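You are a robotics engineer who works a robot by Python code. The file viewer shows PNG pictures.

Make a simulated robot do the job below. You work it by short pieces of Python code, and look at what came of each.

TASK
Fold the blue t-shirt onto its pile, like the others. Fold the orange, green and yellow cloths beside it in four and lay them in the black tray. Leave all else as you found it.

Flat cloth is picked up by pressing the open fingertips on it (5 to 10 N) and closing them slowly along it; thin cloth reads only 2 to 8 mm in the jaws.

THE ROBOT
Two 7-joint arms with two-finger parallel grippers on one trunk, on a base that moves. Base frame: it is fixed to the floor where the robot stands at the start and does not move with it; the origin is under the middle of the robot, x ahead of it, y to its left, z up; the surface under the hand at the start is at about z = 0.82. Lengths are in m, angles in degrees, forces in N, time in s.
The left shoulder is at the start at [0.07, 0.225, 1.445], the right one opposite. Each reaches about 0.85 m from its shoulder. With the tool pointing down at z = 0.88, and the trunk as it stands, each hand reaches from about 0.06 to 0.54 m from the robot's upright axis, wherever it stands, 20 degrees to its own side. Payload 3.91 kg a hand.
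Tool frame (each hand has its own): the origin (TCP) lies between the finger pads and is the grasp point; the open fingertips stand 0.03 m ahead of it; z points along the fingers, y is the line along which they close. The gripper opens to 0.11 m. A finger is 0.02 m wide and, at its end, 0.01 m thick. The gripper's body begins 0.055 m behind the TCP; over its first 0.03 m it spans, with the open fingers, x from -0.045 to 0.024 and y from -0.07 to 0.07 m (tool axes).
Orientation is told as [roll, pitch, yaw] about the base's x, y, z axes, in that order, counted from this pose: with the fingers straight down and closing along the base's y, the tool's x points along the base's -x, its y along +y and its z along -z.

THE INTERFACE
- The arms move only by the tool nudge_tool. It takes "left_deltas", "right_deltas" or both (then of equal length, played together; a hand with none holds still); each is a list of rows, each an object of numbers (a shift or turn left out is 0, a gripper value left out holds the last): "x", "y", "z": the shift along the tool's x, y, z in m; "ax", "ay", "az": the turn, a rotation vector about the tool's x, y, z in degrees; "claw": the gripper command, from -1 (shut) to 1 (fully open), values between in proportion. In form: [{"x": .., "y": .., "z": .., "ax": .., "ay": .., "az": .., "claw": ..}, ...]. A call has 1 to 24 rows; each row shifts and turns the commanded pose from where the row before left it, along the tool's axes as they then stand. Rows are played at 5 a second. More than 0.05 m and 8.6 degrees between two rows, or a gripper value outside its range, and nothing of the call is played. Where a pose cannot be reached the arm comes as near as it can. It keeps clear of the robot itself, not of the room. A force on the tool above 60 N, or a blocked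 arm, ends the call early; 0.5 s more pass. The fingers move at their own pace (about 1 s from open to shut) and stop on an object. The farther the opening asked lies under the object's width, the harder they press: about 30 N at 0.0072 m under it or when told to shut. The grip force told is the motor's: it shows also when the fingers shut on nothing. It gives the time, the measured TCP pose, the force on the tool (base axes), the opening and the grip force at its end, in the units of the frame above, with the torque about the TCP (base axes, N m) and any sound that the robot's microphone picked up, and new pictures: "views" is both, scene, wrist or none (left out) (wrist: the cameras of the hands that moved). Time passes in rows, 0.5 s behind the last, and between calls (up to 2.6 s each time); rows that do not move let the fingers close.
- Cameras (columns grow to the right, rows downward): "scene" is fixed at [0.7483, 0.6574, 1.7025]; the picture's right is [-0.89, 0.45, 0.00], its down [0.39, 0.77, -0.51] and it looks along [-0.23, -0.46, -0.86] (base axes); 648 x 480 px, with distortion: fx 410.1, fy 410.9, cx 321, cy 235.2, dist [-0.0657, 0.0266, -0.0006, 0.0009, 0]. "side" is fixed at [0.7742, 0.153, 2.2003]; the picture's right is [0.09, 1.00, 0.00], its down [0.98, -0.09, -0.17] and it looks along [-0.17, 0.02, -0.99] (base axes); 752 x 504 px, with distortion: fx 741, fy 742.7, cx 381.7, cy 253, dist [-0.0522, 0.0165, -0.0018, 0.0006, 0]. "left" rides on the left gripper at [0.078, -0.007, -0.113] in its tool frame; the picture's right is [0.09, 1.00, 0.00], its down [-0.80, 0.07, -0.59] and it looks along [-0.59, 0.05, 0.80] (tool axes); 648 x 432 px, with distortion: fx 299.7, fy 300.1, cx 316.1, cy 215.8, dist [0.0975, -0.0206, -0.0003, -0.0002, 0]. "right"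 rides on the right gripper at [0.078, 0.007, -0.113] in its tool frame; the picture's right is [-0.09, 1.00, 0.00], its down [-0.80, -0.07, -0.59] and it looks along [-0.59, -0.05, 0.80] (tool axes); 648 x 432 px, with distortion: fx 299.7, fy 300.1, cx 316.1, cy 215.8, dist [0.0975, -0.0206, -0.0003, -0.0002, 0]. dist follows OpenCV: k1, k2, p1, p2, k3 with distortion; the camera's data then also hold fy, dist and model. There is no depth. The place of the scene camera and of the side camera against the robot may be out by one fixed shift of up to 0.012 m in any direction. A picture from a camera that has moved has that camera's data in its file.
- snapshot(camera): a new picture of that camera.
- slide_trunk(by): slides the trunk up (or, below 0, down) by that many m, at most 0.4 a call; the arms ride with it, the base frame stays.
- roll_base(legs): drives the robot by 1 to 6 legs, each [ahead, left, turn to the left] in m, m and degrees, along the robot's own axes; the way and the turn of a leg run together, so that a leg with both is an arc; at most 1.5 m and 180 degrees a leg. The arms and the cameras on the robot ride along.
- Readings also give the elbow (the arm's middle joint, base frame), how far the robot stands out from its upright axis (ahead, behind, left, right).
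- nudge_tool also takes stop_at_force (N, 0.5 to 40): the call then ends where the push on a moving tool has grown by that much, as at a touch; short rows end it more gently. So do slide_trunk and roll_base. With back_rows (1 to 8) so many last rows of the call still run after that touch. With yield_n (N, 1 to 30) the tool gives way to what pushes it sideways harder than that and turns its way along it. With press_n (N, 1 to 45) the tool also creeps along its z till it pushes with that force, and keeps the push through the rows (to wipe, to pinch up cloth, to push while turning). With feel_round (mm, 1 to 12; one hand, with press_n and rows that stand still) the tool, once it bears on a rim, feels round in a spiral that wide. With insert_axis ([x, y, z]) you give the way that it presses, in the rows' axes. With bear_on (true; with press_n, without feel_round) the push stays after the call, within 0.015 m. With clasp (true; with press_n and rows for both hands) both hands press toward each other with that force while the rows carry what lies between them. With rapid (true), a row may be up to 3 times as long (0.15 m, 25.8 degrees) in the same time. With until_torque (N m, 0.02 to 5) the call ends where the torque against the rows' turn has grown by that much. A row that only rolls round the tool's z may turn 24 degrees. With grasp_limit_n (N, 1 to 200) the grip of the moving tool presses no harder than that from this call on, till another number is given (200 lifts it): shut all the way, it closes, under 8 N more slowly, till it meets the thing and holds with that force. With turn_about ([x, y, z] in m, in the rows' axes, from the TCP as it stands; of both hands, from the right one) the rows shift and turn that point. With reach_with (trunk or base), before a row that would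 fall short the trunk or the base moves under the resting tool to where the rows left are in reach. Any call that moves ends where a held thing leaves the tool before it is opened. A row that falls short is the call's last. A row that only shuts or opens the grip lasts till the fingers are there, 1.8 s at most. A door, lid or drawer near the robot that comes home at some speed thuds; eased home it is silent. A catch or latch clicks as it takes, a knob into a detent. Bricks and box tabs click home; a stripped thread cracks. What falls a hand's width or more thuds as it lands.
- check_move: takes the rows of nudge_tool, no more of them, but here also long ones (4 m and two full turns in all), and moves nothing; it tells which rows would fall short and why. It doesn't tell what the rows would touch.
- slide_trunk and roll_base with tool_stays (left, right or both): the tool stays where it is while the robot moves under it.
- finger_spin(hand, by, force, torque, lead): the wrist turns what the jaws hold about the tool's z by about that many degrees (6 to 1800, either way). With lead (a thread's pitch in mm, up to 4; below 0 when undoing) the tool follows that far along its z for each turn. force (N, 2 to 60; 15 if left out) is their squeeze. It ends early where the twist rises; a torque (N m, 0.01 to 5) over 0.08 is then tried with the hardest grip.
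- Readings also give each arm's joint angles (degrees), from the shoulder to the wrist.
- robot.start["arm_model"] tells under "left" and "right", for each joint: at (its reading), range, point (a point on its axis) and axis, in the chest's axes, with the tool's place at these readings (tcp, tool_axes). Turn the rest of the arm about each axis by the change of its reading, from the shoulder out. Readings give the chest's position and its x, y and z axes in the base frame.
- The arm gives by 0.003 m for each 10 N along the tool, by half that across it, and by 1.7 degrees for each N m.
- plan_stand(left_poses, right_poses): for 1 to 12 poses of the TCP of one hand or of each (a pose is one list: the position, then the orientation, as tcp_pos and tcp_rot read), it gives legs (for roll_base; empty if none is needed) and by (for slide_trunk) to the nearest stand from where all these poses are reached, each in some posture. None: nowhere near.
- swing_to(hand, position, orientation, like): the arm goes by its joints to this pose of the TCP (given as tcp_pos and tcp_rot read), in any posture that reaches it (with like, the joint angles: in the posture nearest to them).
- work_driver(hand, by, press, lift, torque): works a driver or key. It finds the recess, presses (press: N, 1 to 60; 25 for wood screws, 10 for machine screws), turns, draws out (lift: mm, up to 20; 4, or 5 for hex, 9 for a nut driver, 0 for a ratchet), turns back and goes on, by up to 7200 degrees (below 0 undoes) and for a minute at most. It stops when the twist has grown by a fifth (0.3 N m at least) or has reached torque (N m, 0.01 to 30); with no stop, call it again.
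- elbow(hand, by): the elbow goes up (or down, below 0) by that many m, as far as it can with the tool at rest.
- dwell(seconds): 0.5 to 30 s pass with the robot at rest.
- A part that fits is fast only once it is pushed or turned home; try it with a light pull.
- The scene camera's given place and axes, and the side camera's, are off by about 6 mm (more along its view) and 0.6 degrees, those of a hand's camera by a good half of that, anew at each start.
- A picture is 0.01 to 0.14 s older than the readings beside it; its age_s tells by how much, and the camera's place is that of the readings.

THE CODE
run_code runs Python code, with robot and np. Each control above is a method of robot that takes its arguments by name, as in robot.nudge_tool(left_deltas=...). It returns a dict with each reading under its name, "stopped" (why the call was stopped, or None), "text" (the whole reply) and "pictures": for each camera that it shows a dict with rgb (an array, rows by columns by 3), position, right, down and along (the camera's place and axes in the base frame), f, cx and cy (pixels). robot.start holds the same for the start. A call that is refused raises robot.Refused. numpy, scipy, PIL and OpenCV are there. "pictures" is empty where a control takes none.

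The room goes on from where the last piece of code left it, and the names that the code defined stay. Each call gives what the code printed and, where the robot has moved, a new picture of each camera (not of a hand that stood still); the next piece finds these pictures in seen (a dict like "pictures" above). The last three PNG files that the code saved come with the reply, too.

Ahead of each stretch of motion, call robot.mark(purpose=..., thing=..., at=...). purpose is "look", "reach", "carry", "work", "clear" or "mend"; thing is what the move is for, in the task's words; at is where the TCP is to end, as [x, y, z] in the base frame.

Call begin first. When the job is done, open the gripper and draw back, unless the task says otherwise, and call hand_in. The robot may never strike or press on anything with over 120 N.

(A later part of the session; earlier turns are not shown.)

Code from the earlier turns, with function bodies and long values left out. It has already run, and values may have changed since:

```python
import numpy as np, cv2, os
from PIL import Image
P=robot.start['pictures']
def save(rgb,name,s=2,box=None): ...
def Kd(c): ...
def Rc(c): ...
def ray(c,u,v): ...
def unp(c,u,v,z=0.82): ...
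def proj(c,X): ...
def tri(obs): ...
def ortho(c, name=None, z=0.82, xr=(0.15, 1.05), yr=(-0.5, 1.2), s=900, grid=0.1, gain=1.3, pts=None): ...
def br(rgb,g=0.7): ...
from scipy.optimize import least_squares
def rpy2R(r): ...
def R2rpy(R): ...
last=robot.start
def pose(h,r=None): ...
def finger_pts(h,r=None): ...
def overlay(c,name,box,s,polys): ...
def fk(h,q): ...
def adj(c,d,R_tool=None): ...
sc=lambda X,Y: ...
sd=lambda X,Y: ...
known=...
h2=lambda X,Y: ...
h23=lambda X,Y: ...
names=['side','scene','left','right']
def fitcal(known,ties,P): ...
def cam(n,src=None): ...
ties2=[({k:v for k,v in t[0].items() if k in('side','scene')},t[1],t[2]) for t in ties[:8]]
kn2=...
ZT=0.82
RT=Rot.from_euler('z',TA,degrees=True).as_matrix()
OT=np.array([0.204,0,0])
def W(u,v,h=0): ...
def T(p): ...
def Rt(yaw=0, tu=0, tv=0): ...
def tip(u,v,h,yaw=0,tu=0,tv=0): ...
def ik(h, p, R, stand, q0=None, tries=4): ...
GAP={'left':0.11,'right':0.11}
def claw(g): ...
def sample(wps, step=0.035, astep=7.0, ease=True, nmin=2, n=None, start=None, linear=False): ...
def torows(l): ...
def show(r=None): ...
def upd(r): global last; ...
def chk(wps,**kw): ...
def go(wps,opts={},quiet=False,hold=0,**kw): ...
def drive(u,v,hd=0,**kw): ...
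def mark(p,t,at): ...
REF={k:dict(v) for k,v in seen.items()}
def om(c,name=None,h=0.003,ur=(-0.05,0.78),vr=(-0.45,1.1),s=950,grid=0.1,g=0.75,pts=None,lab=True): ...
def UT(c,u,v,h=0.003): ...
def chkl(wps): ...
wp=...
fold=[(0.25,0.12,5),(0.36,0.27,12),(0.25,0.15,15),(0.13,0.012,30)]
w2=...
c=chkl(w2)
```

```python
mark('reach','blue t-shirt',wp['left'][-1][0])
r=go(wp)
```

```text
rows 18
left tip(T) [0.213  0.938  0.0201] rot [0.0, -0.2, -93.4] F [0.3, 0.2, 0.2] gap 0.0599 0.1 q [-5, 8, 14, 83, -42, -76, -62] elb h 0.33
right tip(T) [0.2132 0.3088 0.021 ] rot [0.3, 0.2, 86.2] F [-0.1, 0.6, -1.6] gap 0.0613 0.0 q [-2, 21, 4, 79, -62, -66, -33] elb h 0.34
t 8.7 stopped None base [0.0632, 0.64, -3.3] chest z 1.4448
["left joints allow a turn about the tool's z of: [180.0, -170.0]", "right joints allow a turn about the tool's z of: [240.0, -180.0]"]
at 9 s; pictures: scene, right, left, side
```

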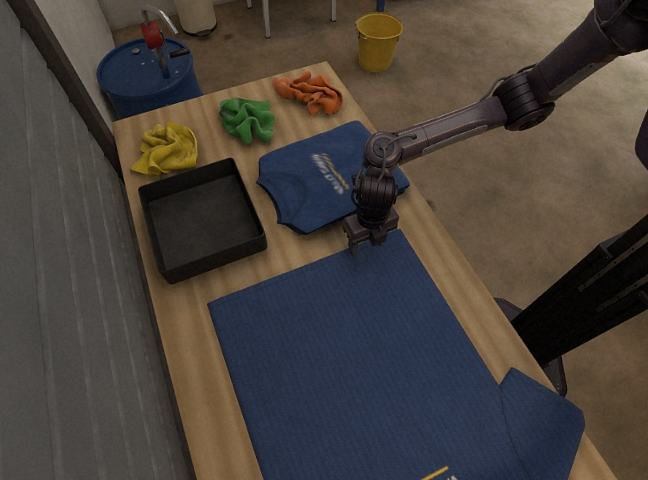

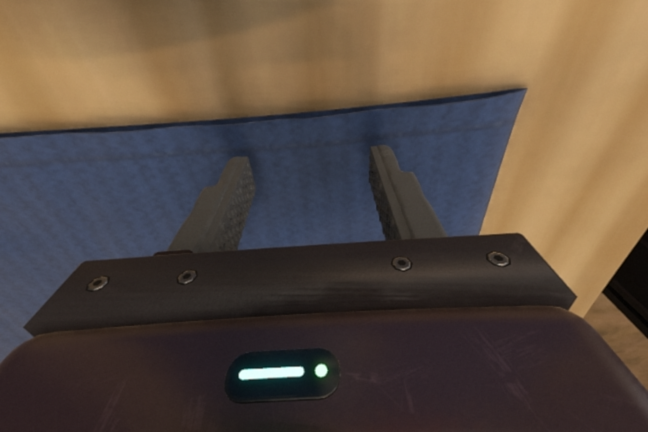

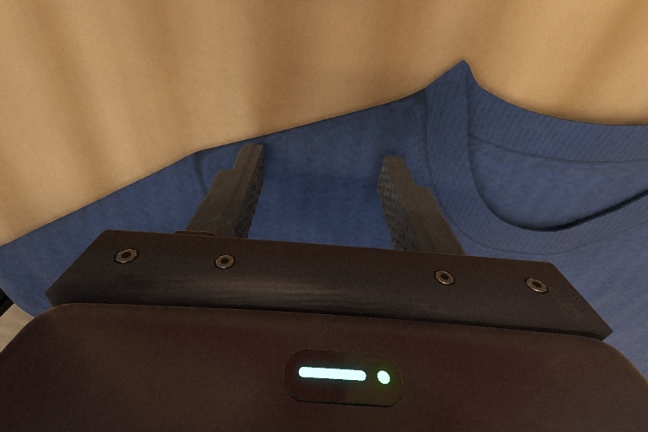

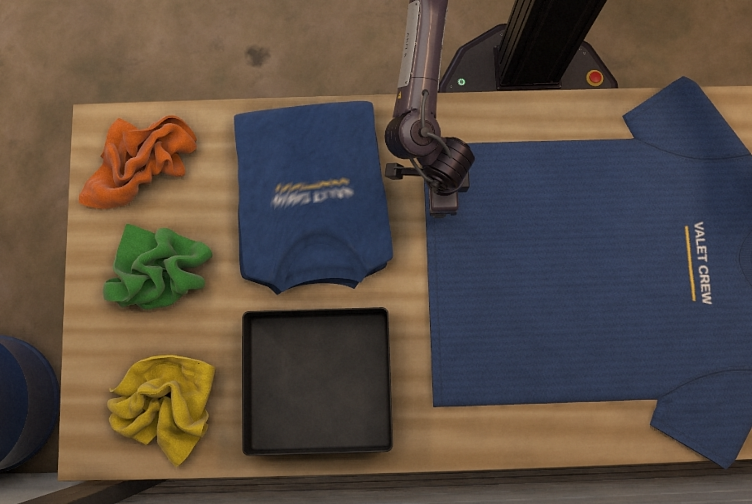

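```python
V2={k:dict(v) for k,v in seen.items()};r2=dict(last)
fL2=finger_pts('left');fR2=finger_pts('right')
print(UT(V2['right'],526.5,88.5),UT(V2['left'],464,59),UT(cam('side'),422.5,144))
views={'side':('side',P['side']),'scene':('scene',P['scene']),'l0':('left',P['left']),'r0':('right',P['right']),'l1':('left',REF['left']),'r1':('right',REF['right']),'l2':('left',V2['left']),'r2':('right',V2['right'])}
KN=[(n,X,uv) for n,X,uv in known]+[({'left':'l0','right':'r0'}[n],X,uv) for n,X,uv in kn2[10:]]
TI=[(dict(a),b,c_) for a,b,c_ in ties2]
TI[0][0]['r2']=(526.5,88.5);TI[6][0]['l1']=(273,99);TI[6][0]['r1']=(609,94)
TI+=[({'side':(694.5,300.5),'r1':(548,218)},0.825,0.003),({'l1':(544.5,111.5),'l2':(464,59)},0.823,0.003),({'side':h2(253,448),'r0':h23(281,240),'scene':sc(119,362)},0.825,0.01)]
def fitcal2(KN,TI):
    X0=[tri([(views[k][1],*v) for k,v in t[0].items()])[0] for t in TI]
    def res(x):
        cams={k:adj(c,x[6*names.index(n):6*names.index(n)+6]) for k,(n,c) in views.items()};r=[]
        for n,X,uv in KN: r+=list((proj(cams[n],X)[0]-uv)/(0.7 if n in('side','scene') else 2.5))
        for j,(ob,z,sz) in enumerate(TI):
            X=x[24+3*j:27+3*j]
            for n,uv in ob.items(): r+=list((proj(cams[n],X)[0]-uv)/(0.7 if n in('side','scene') else 1.5))
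            r.append((X[2]-z)/sz)
        for i,n in enumerate(names):
            st,sr=(0.009,0.008) if i<2 else (0.003,0.005)
            r+=list(x[6*i:6*i+3]/st)+list(x[6*i+3:6*i+6]/sr)
        return np.array(r)
    return least_squares(res,np.r_[np.zeros(24),np.ravel(X0)])
s=fitcal2(KN,TI)
CAL={n:s.x[6*i:6*i+6] for i,n in enumerate(names)}
for n in names: print(n,(CAL[n][:3]*1000).round(1),np.degrees(CAL[n][3:]).round(2))
print(np.array([T(x) for x in s.x[24:].reshape(-1,3)]).round(4)); print(np.abs(s.fun).max(),s.cost)
def fp(h): 
    f=finger_pts(h).reshape(-1,3); return [T(x)[:2] for x in f]
a=om(cam('left'),ur=(0.08,0.42),vr=(0.85,1.05),s=2200,grid=0.05,pts=fp('left'));b=om(cam('right'),ur=(0.08,0.42),vr=(0.2,0.4),s=2200,grid=0.05,pts=fp('right'))
Image.fromarray(np.hstack([b[:,:440],a[:,:440]])).save('a.png')
```

```text
[0.10774366 0.28127106 0.003     ] [0.27786052 0.99428245 0.003     ] [0.10577843 0.28812981 0.003     ]
side [-3.7  1.5  5.4] [0.24 0.39 0.05]
scene [ 4.3 15.5  5.7] [0.03 0.2  0.46]
left [-2.   2.7  4.6] [-0.12 -0.05 -0.07]
right [3.  2.1 3.9] [-0.12  0.09  0.08]
[[ 0.1048  0.2863  0.0016]
 [ 0.6012  0.2866  0.0045]
 [ 0.714  -0.3962  0.001 ]
 [ 0.001  -0.3969 -0.0011]
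 [ 0.0585  0.6819  0.0046]
 [ 0.1037  0.7002  0.0042]
 [ 0.2813  0.7843  0.0046]
 [ 0.6929 -0.1769  0.0085]
 [ 0.4252  0.7859  0.0046]
 [ 0.2754  0.9891  0.0025]
 [ 0.2454 -0.2818  0.0049]]
1.7239001740830686 15.936047349115052
at 9 s; pictures: a.png
```

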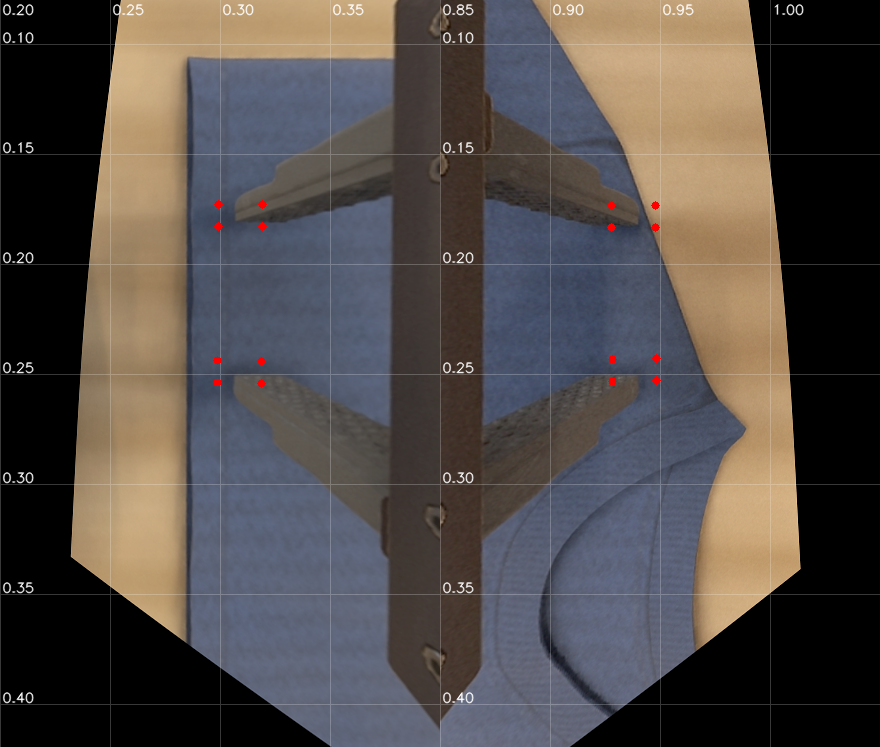

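```python
def pinch(hands,press=7,nwait=8,dg=0.007,shift=None,pre=None,opts={}):
    # shift[h]: total shift (base frame) while closing; pre[h]: shift in the first rows
    d={}
    for h in hands:
        p,R=pose(h);g0=GAP[h];rows=[]
        for i in range(nwait):
            row=dict(claw=claw(g0))
            if pre and h in pre and i<2:
                q=R.T@np.array(pre[h])/2;row.update(x=float(q[0]),y=float(q[1]),z=float(q[2]))
            rows.append(row)
        gmax=max(GAP[k] for k in hands);n=max(1,int(round((gmax-0.016)/dg)))
        gs=list(np.linspace(g0,0.016,n+1)[1:])+[0.0];gp=g0
        for g in gs:
            row=dict(claw=claw(g))
            if shift and h in shift:
                q=R.T@np.array(shift[h])*(gp-g)/g0;row.update(x=float(q[0]),y=float(q[1]),z=float(q[2]))
            rows.append(row);gp=g
        rows+=[dict(claw=-1.0)]*2
        d[h+'_deltas']=rows
    r=upd(robot.nudge_tool(**d,press_n=press,**opts))
    for h in hands: GAP[h]=0.0
    show();print([l for l in r['text'].split('\n') if not any(l.startswith(s) for s in('time_s','left_','right_','trunk travel','robot x','stands out','chest'))])
    return r
mark('reach','blue t-shirt',tip(0.213,0.934,0.002,-90)[0])
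r=pinch(['left','right'],pre={'left':RT@[0,-0.004,-0.006],'right':RT@[0,-0.001,-0.006]})
```

```text
left tip(T) [0.2136 0.9341 0.0019] rot [0.5, 0.0, -93.7] F [0.9, 0.2, 6.7] gap 0.007 7.1 q [-5, 11, 9, 79, -39, -72, -61] elb h 0.33
right tip(T) [0.214  0.3078 0.0022] rot [-0.1, 0.0, 86.4] F [1.2, 1.9, 7.2] gap 0.0062 4.2 q [-1, 23, 0, 75, -56, -62, -36] elb h 0.35
t 18.2 stopped None base [0.0632, 0.64, -3.3] chest z 1.4449
["left joints allow a turn about the tool's z of: [220.0, -150.0]", "right joints allow a turn about the tool's z of: [210.0, -180.0]"]
at 18 s; pictures: scene, right, left, side
```

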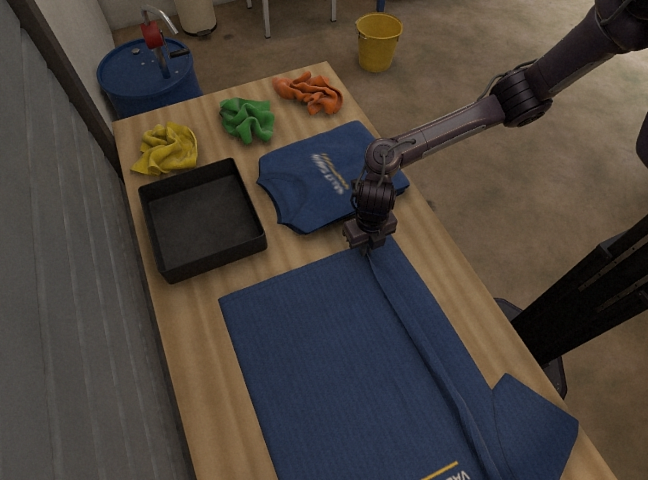

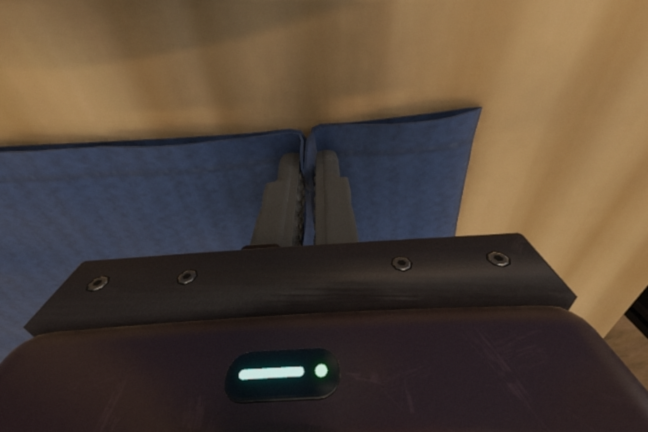

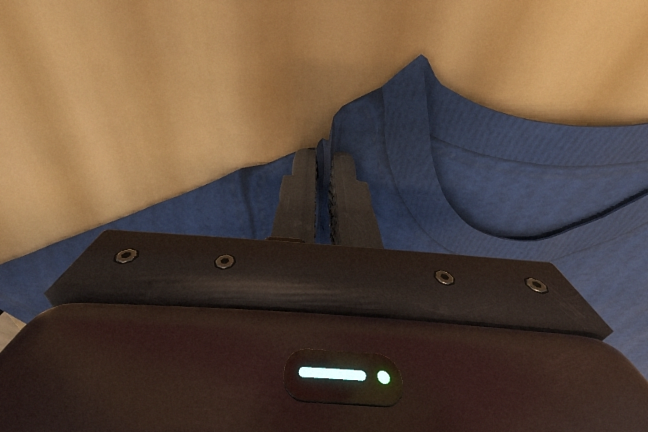

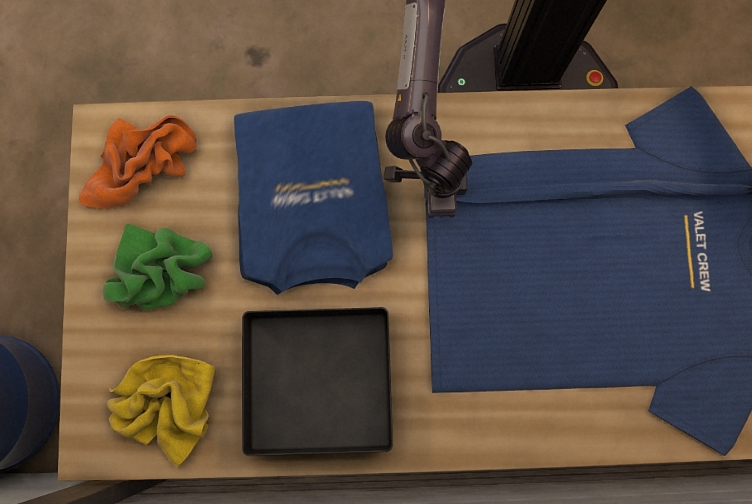

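```python
a=np.array(Image.fromarray(br(seen['right']['rgb'])).crop((230,100,390,250)).resize((720,675),Image.LANCZOS))
b=np.array(Image.fromarray(br(seen['left']['rgb'],0.6)).crop((245,90,405,240)).resize((720,675),Image.LANCZOS))
Image.fromarray(np.hstack([a,b])).save('a.png')
om(cam('side'),'b.png',vr=(0.15,1.0),s=1200)
```

```text
at 18 s; pictures: a.png, b.png
```

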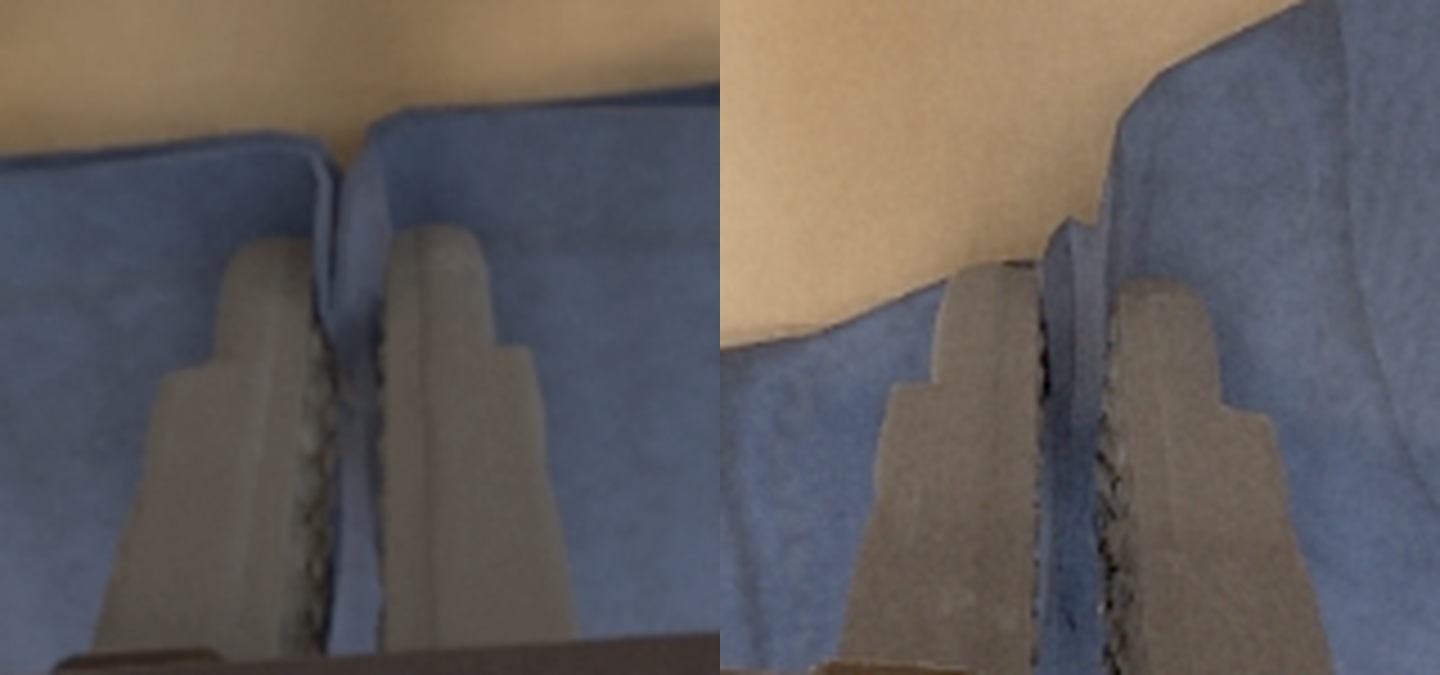

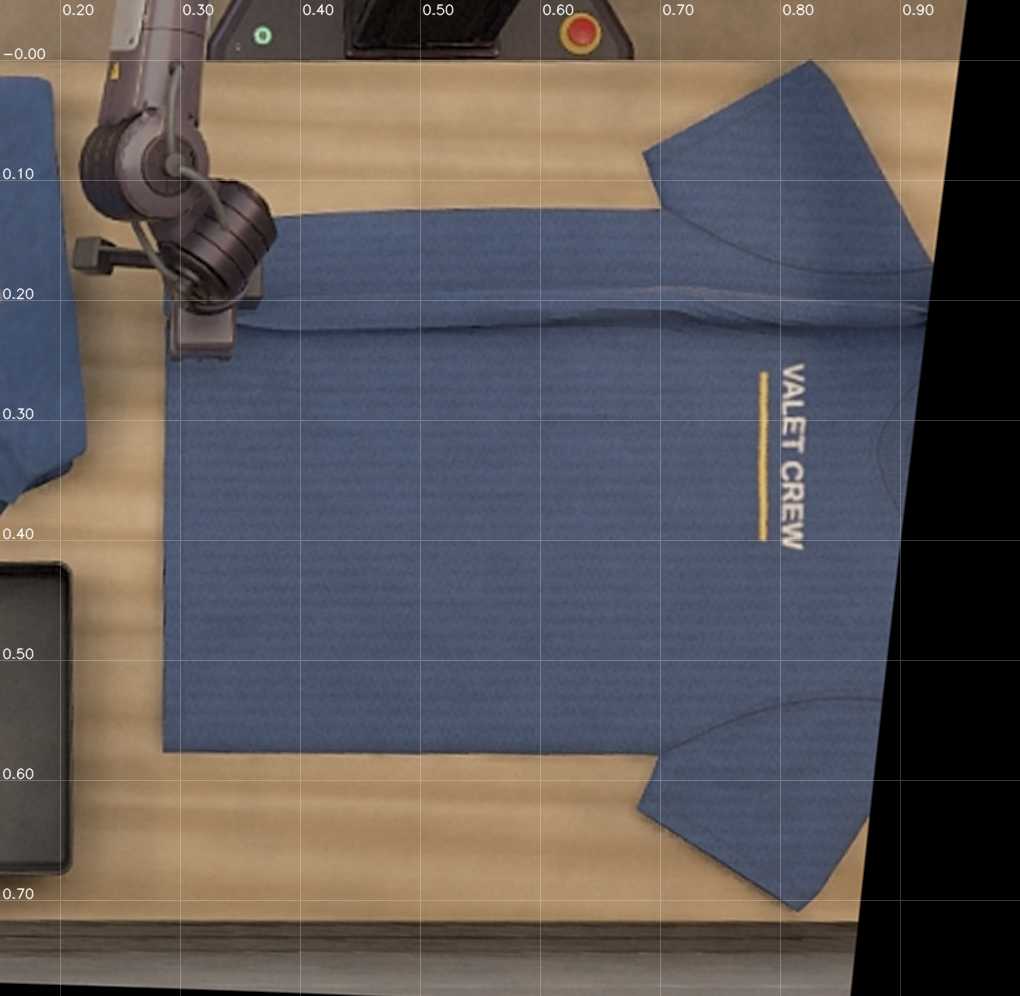

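```python
vl,vr_=0.9355,0.3065
up=[(0.22,0.03,0),(0.27,0.12,5),(0.37,0.245,12)]
wp={'left':[tip(u,vl,h,-90,t) for u,h,t in up],'right':[tip(u,vr_,h,90,t) for u,h,t in up]}
mark('work','blue t-shirt',wp['left'][-1][0])
r=go(wp,step=0.022)
```

```text
rows 15
left tip(T) [0.3713 0.936  0.2405] rot [11.3, 0.0, -93.6] F [-0.3, -0.6, -0.8] gap 0.0067 6.1 q [22, -6, 27, 92, -49, -103, -68] elb h 0.36
right tip(T) [0.3703 0.3067 0.2413] rot [-11.7, 0.2, 86.6] F [0.1, 1.9, -1.8] gap 0.0059 3.8 q [26, -7, 35, 90, -63, -105, -60] elb h 0.36
t 21.7 stopped None base [0.0632, 0.64, -3.3] chest z 1.4449
["left joints allow a turn about the tool's z of: [120.0, -50.0]", "right joints allow a turn about the tool's z of: [40.0, -120.0]"]
at 22 s; pictures: scene, right, left, side
```

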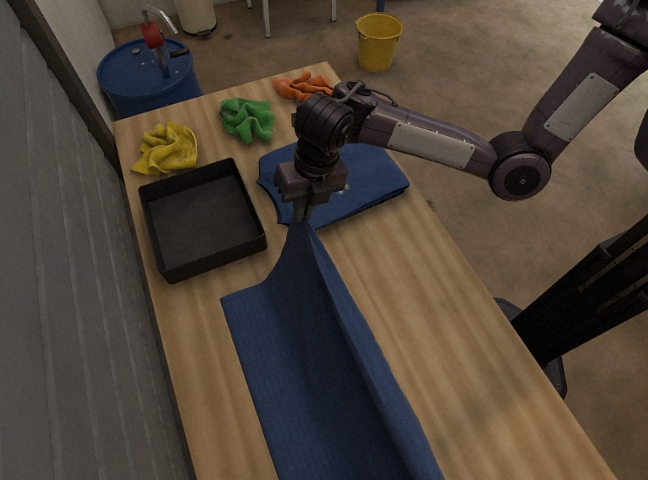

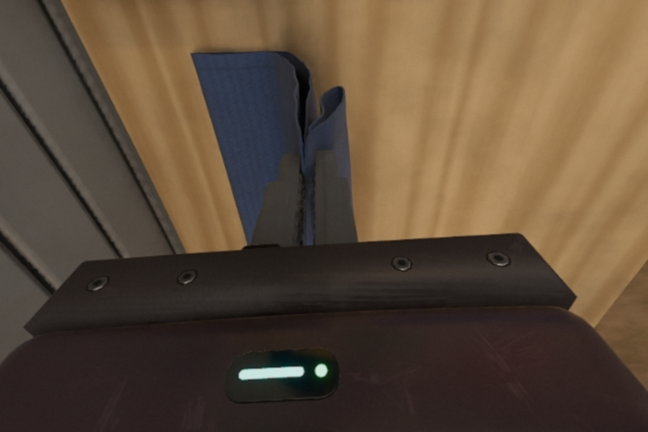

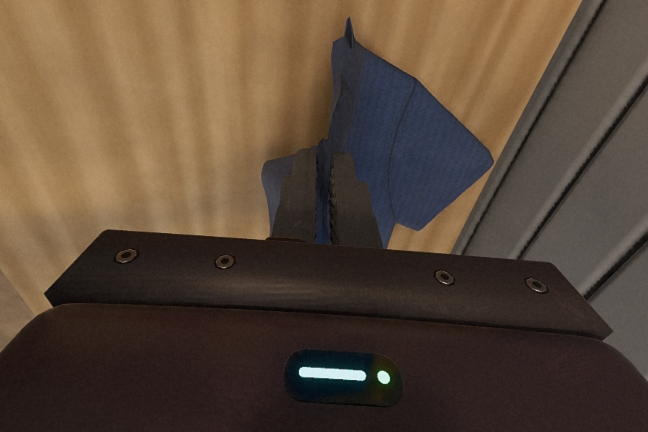

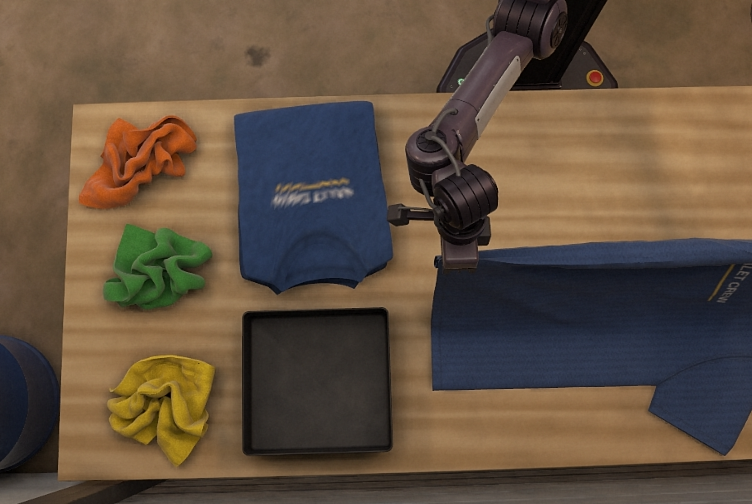

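```python
def crop(n,box,s,g=0.6,src=None):
    im=Image.fromarray(br((src or seen)[n]['rgb'],g)).crop(box);return np.array(im.resize((int(im.width*s),int(im.height*s)),Image.LANCZOS))
def sv(name,*ims):
    H=max(i.shape[0] for i in ims);Image.fromarray(np.hstack([np.pad(i,((0,H-i.shape[0]),(0,4),(0,0))) for i in ims])).save(name)
sv('a.png',crop('left',(200,0,420,250),3.5),crop('right',(180,30,400,250),3.5))
sv('b.png',crop('side',(400,190,752,470),4))
cl=cam('left')
for h in(0,0.02,0.05,0.1): print(h,UT(cl,263,163,h).round(3))
```

```text
0 [0.354 0.815 0.   ]
0.02 [0.354 0.825 0.02 ]
0.05 [0.352 0.841 0.05 ]
0.1 [0.35  0.866 0.1  ]
at 22 s; pictures: a.png, b.png
```

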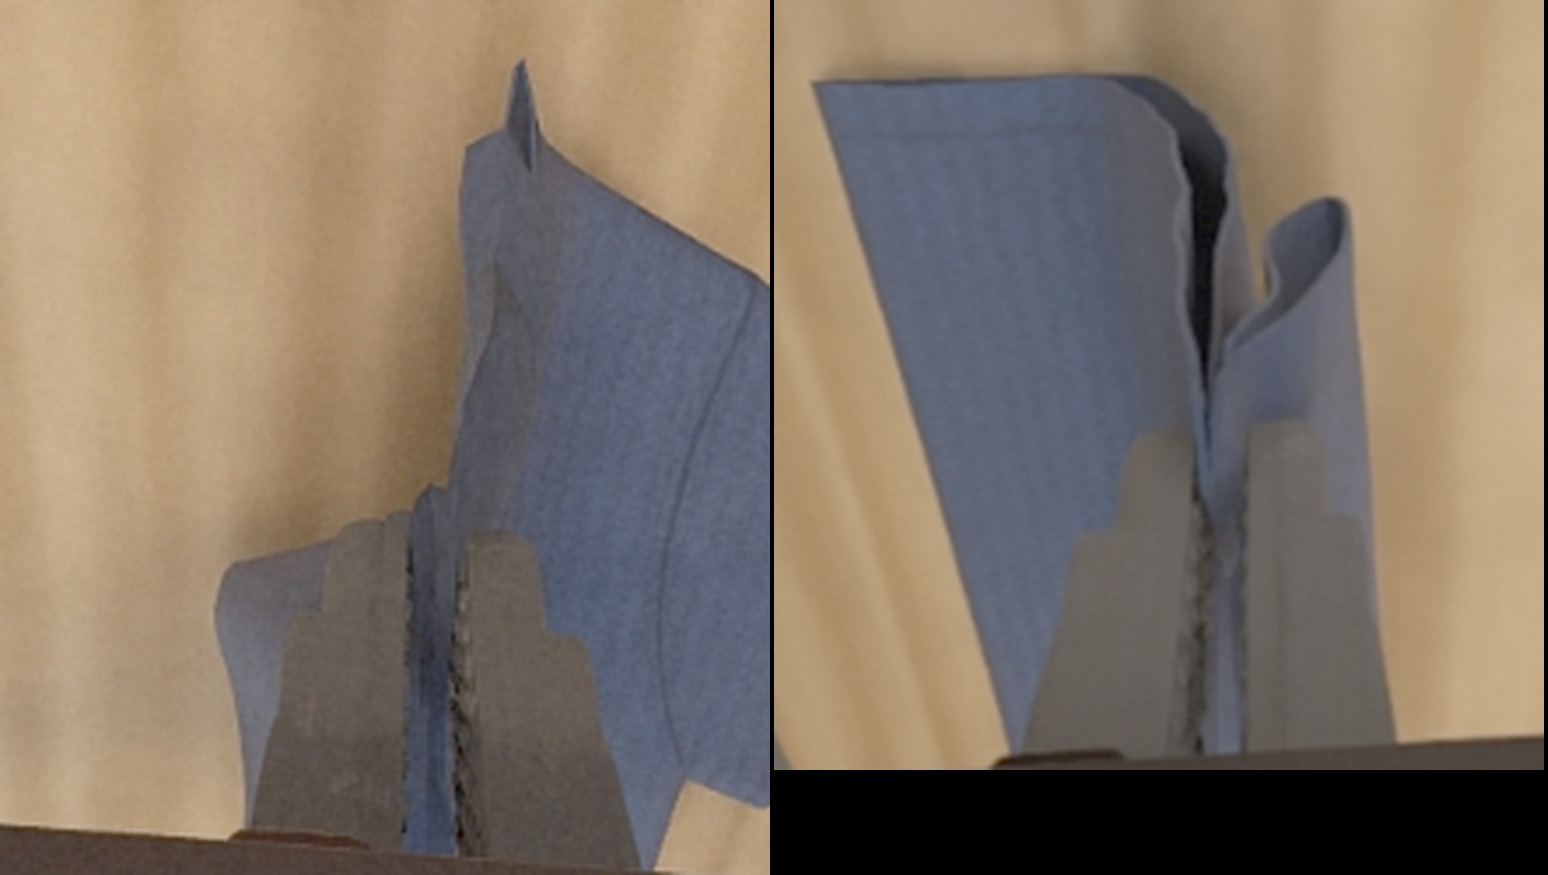

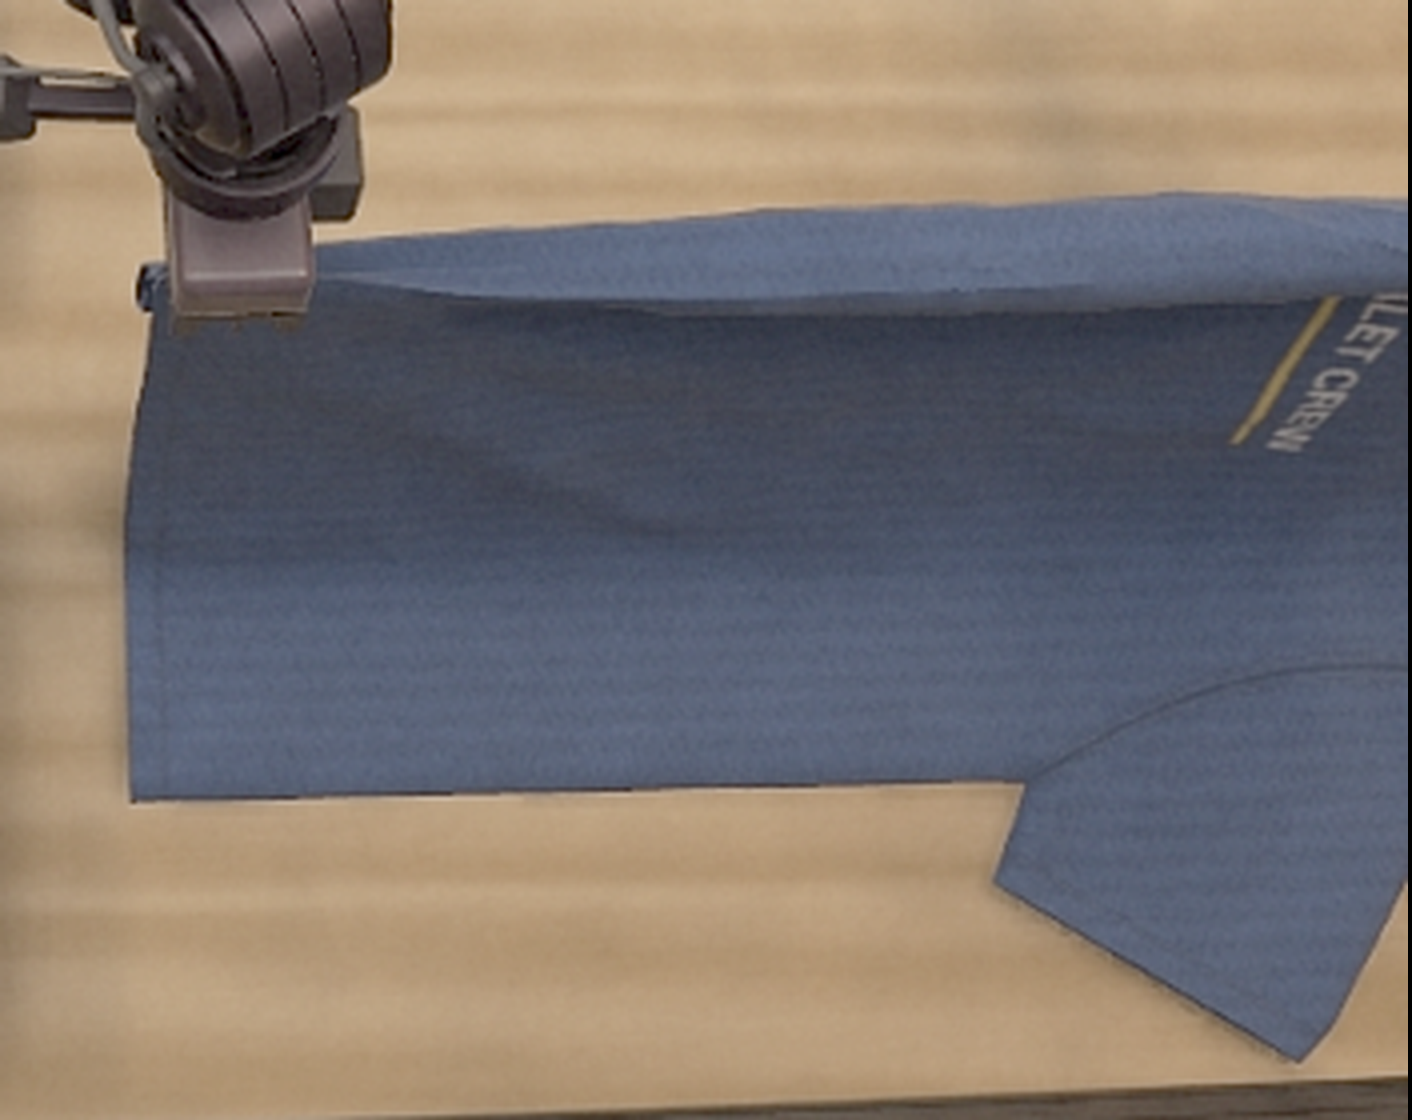

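```python
dn=[(0.335,0.208,14),(0.295,0.178,16),(0.228,0.10,22),(0.185,0.062,28),(0.14,0.022,34),(0.118,0.012,36)]
wp={'left':[tip(u,vl,h,-90,t) for u,h,t in dn],'right':[tip(u,vr_,h,90,t) for u,h,t in dn]}
c=robot.check_move(**{h+'_deltas':torows(l) for h,l in sample(wp,step=0.017).items()});print(c['text'])
if 'every row is in reach' in c['text']:
    mark('work','blue t-shirt',wp['left'][-1][0])
    r=go(wp,step=0.017)
```

```text
every row is in reach
rows 23
left tip(T) [0.1193 0.9355 0.011 ] rot [36.1, -0.1, -93.7] F [0.8, -0.1, -0.7] gap 0.0067 6.0 q [-43, 10, 8, 100, -11, -20, -78] elb h 0.4
right tip(T) [0.1179 0.3082 0.0117] rot [-36.1, -0.2, 86.2] F [0.7, 1.2, -1.2] gap 0.0059 4.0 q [-44, 14, 6, 100, -9, -19, -73] elb h 0.41
t 28.4 stopped None base [0.0632, 0.64, -3.3] chest z 1.4451
["left joints allow a turn about the tool's z of: [140.0, -60.0]", "right joints allow a turn about the tool's z of: [80.0, -140.0]"]
at 28 s; pictures: scene, right, left, side
```

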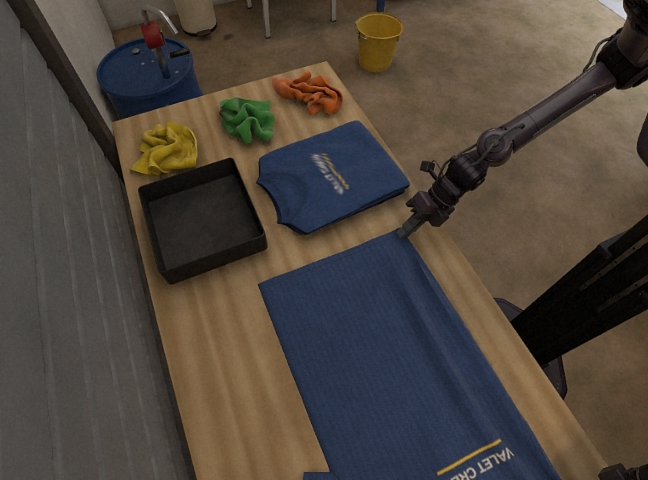

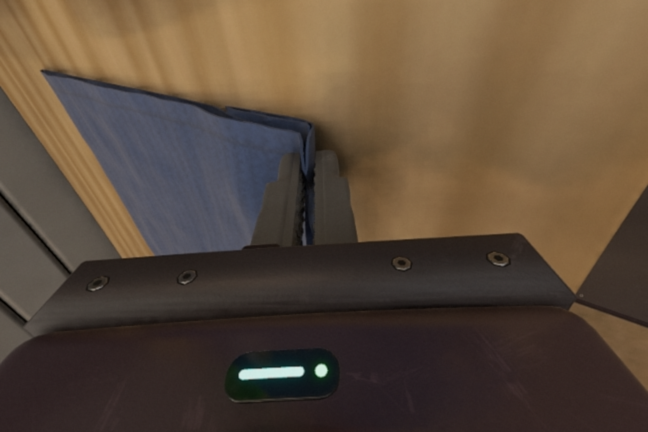

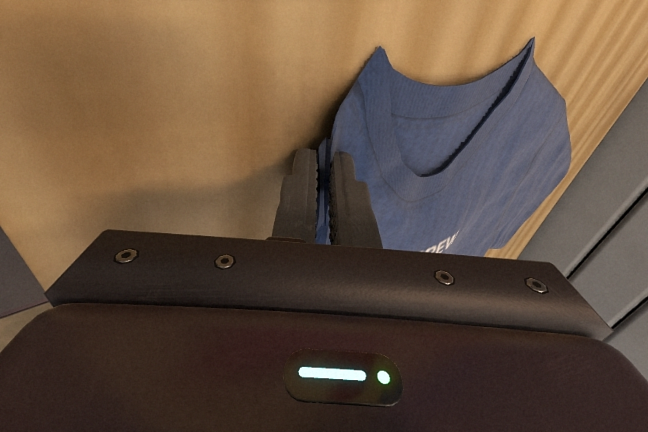

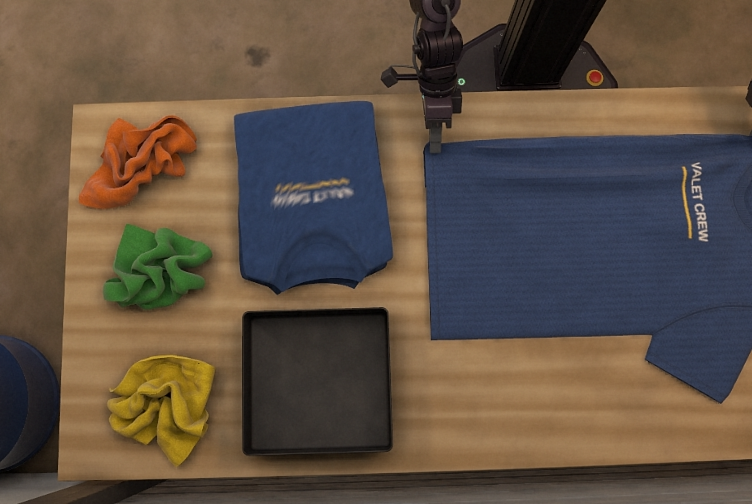

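```python
rel=[(0.116,0.016,36,0.03),(0.098,0.036,34,0.045),(0.11,0.075,22,0.06)]
wp={'left':[(*tip(u,vl,h,-90,t),g) for u,h,t,g in rel],'right':[(*tip(u,vr_,h,90,t),g) for u,h,t,g in rel]}
mark('clear','blue t-shirt',wp['left'][-1][0])
def release(wp,nopen=3,**kw):
    # first waypoint: small shift while the jaws open; then draw back, all in one call
    o1=sample({h:w[:1] for h,w in wp.items()},n=1,ease=False)
    st={h:l[-1] for h,l in o1.items()}
    o2=sample({h:w[1:] for h,w in wp.items()},start=st,**kw)
    d={}
    for h in wp:
        r1=torows(o1[h]);d[h+'_deltas']=r1+[dict(claw=r1[-1]['claw'])]*(nopen-1)+torows(o2[h])
    N=len(next(iter(d.values())))
    for a in range(0,N,24):
        r=upd(robot.nudge_tool(**{k:v[a:a+24] for k,v in d.items()}))
        if r['stopped']: print('STOPPED',r['text']);break
    for h in wp: GAP[h]=o2[h][-1][2]
    show();return r
r=release(wp,nopen=2,step=0.02)
om(cam('side'),'a.png',vr=(0.15,1.0),s=1200)
```

```text
left tip(T) [0.1101 0.9352 0.0752] rot [21.9, 0.0, -93.5] F [-1.7, 1.2, -0.9] gap 0.0605 0.0 q [-44, 12, 14, 116, -26, -47, -64] elb h 0.4
right tip(T) [0.1103 0.3067 0.0746] rot [-22.1, 0.0, 86.1] F [0.7, 0.1, -1.5] gap 0.0608 0.2 q [-46, 18, 13, 116, -27, -45, -58] elb h 0.41
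t 30.9 stopped None base [0.0632, 0.64, -3.3] chest z 1.4447
at 31 s; pictures: scene, right, left, side, a.png
```

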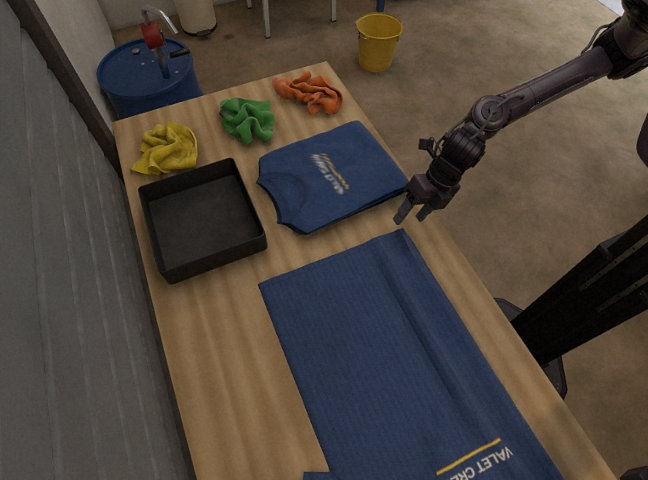

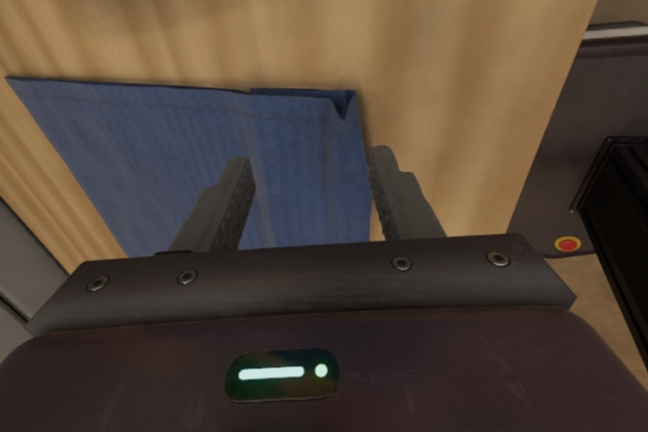

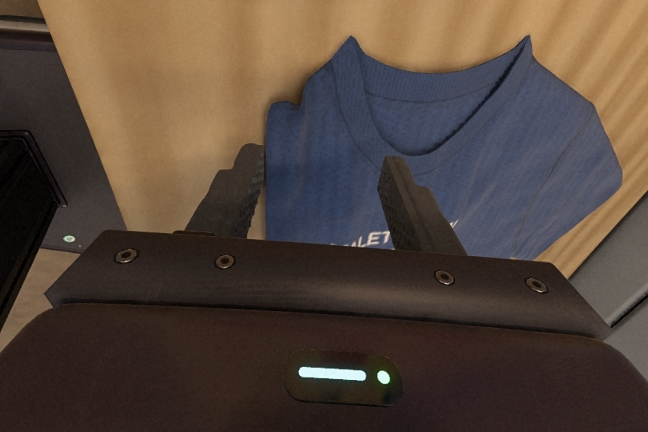

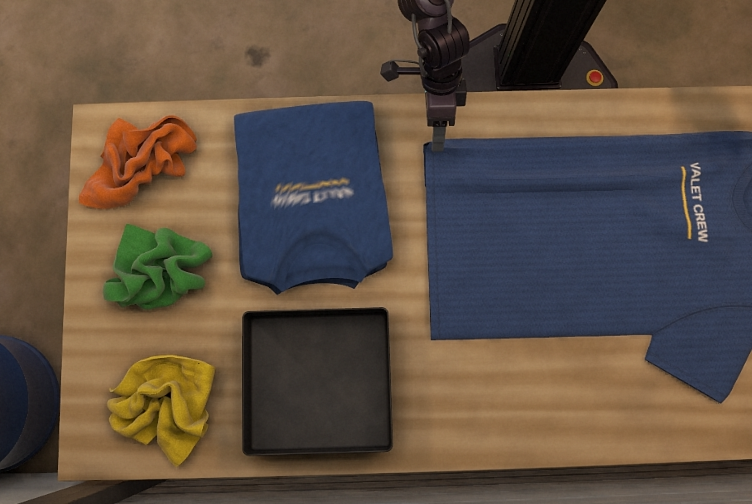

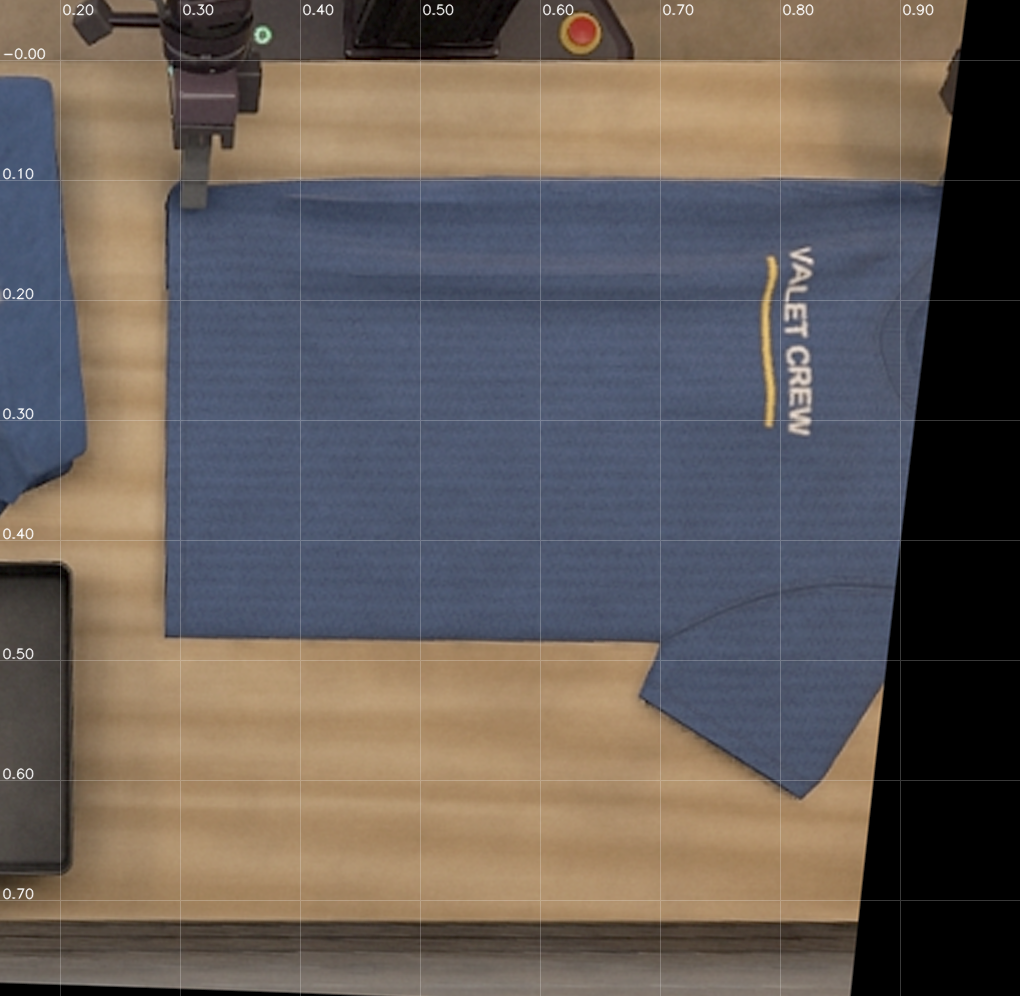

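```python
om(cam('left'),'a.png',h=0.006,ur=(0.05,0.65),vr=(0.75,1.05),s=1600,grid=0.05)
vl2,vr2=0.934,0.308
hov={'left':[(*tip(0.24,vl2,0.075,-90,8),0.06),(*tip(0.377,vl2,0.014,-90),0.06)],'right':[(*tip(0.24,vr2,0.075,90,8),0.06),(*tip(0.374,vr2,0.014,90),0.06)]}
for ttop,tend in((0,-15),(8,-20),(-5,-25)):
    f2=[(0.347,0.002,0),(0.24,0.14,ttop/2),(0.10,0.24,ttop),(0.195,0.178,0),(0.268,0.088,tend/2),(0.352,0.012,tend),(0.37,0.04,tend)]
    w2={'left':hov['left']+[tip(u,vl2,h,-90,t) for u,h,t in f2],'right':hov['right']+[tip(u,vr2,h,90,t) for u,h,t in f2]}
    print(ttop,tend);c=chkl(w2)
```

```text
0 -15
every row is in reach
8 -20
left hand would fall short: row 8, 9 (row 8: the arm is stretched; short by 0.016 m and 1.0 degrees; the last pose is in reach with the trunk moved by -0.15 m; with reach_with the robot looks for a place from which the rows are in reach)
right hand would fall short: row 8, 9 (row 8: the arm is stretched; short by 0.016 m and 1.0 degrees; the last pose is in reach with the trunk moved by -0.15 m; with reach_with the robot looks for a place from which the rows are in reach)
-5 -25
left hand would fall short: row 8, 9 (row 8: joint 3 at its end (1 is at the shoulder); short by 0.053 m and 5.0 degrees; the last pose is in reach with the trunk moved by -0.2 m; with reach_with the robot looks for a place from which the rows are in reach)
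right hand would fall short: row 8, 9 (row 8: joint 3 at its end (1 is at the shoulder); short by 0.054 m and 5.0 degrees; the last pose is in reach with the trunk moved by -0.2 m; with reach_with the robot looks for a place from which the rows are in reach)
at 31 s; pictures: scene, side, a.png
```

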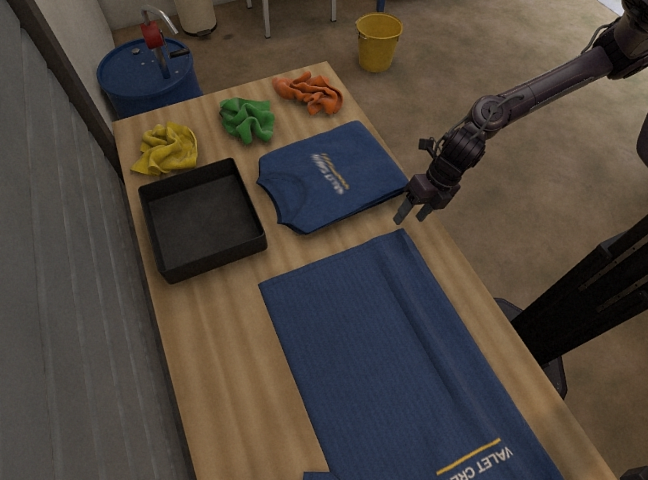

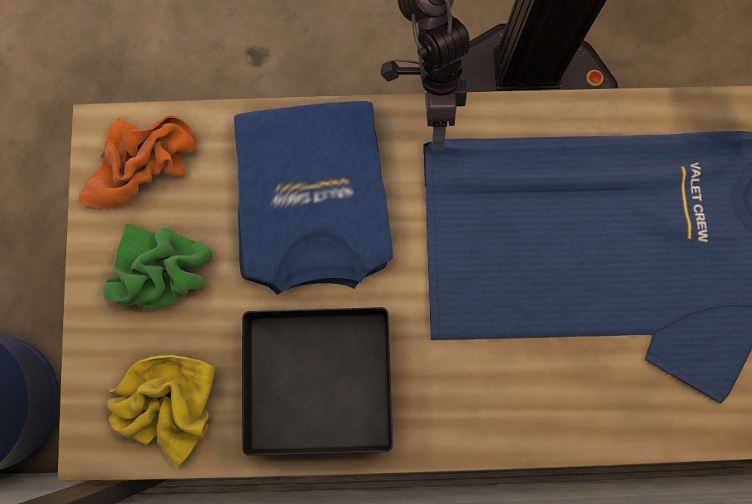

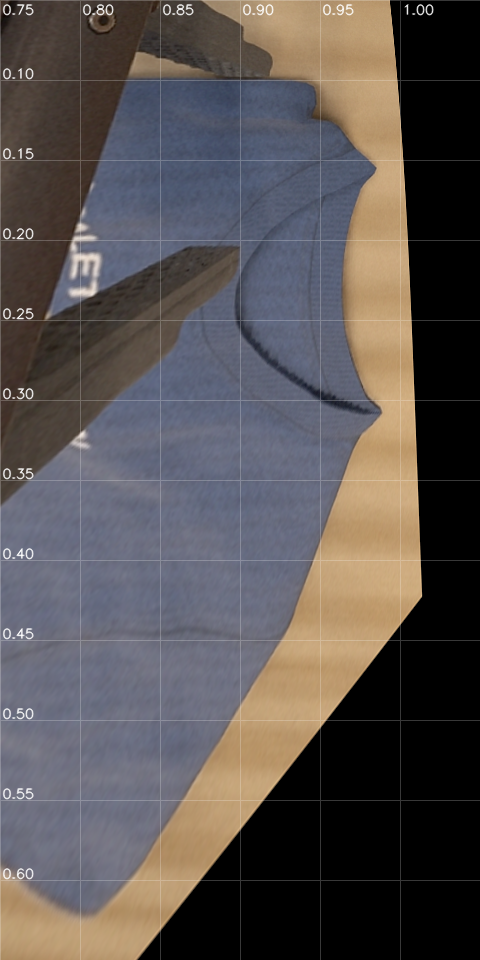

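```python
vl2,vr2=0.932,0.308
hov={'left':[(*tip(0.24,vl2,0.075,-90,8),0.06),(*tip(0.355,vl2,0.04,-90,1),0.06),(*tip(0.373,vl2,0.011,-90),0.06)],'right':[(*tip(0.24,vr2,0.075,90,8),0.06),(*tip(0.355,vr2,0.04,90,1),0.06),(*tip(0.373,vr2,0.011,90),0.06)]}
mark('reach','blue t-shirt',hov['left'][-1][0])
r=go(hov)
if not r['stopped']:
    sh=RT@[-0.030,0,0]
    r=pinch(['left','right'],nwait=5,pre={'left':[0,0,-0.006],'right':[0,0,-0.006]},shift={'left':sh,'right':sh})
    om(cam('side'),'a.png',vr=(0.15,1.0),s=1200)
```

```text
rows 10
left tip(T) [0.3729 0.9311 0.0116] rot [0.2, 0.1, -93.7] F [0.1, -0.1, 0.4] gap 0.0605 0.1 q [30, 13, -3, 40, -32, -66, -64] elb h 0.38
right tip(T) [0.3728 0.3092 0.0114] rot [0.0, -0.1, 86.6] F [0.6, 0.6, -1.6] gap 0.0608 0.0 q [32, 16, -6, 37, -38, -63, -59] elb h 0.39
t 34.1 stopped None base [0.0632, 0.64, -3.3] chest z 1.4442
["left joints allow a turn about the tool's z of: [220.0, -360.0]", "right joints allow a turn about the tool's z of: [360.0, -220.0]"]
left tip(T) [0.3429 0.9313 0.0018] rot [0.0, 0.1, -94.0] F [0.5, 0.5, 7.5] gap 0.0053 4.1 q [23, 13, -2, 47, -34, -66, -62] elb h 0.36
right tip(T) [0.3452 0.3094 0.0023] rot [-0.4, 0.2, 86.8] F [1.0, 1.1, 6.9] gap 0.0062 4.7 q [25, 17, -5, 45, -40, -63, -55] elb h 0.37
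t 37.1 stopped None base [0.0632, 0.64, -3.3] chest z 1.4443
["left joints allow a turn about the tool's z of: [220.0, -360.0]", "right joints allow a turn about the tool's z of: [360.0, -220.0]"]
at 38 s; pictures: scene, right, left, side, a.png
```

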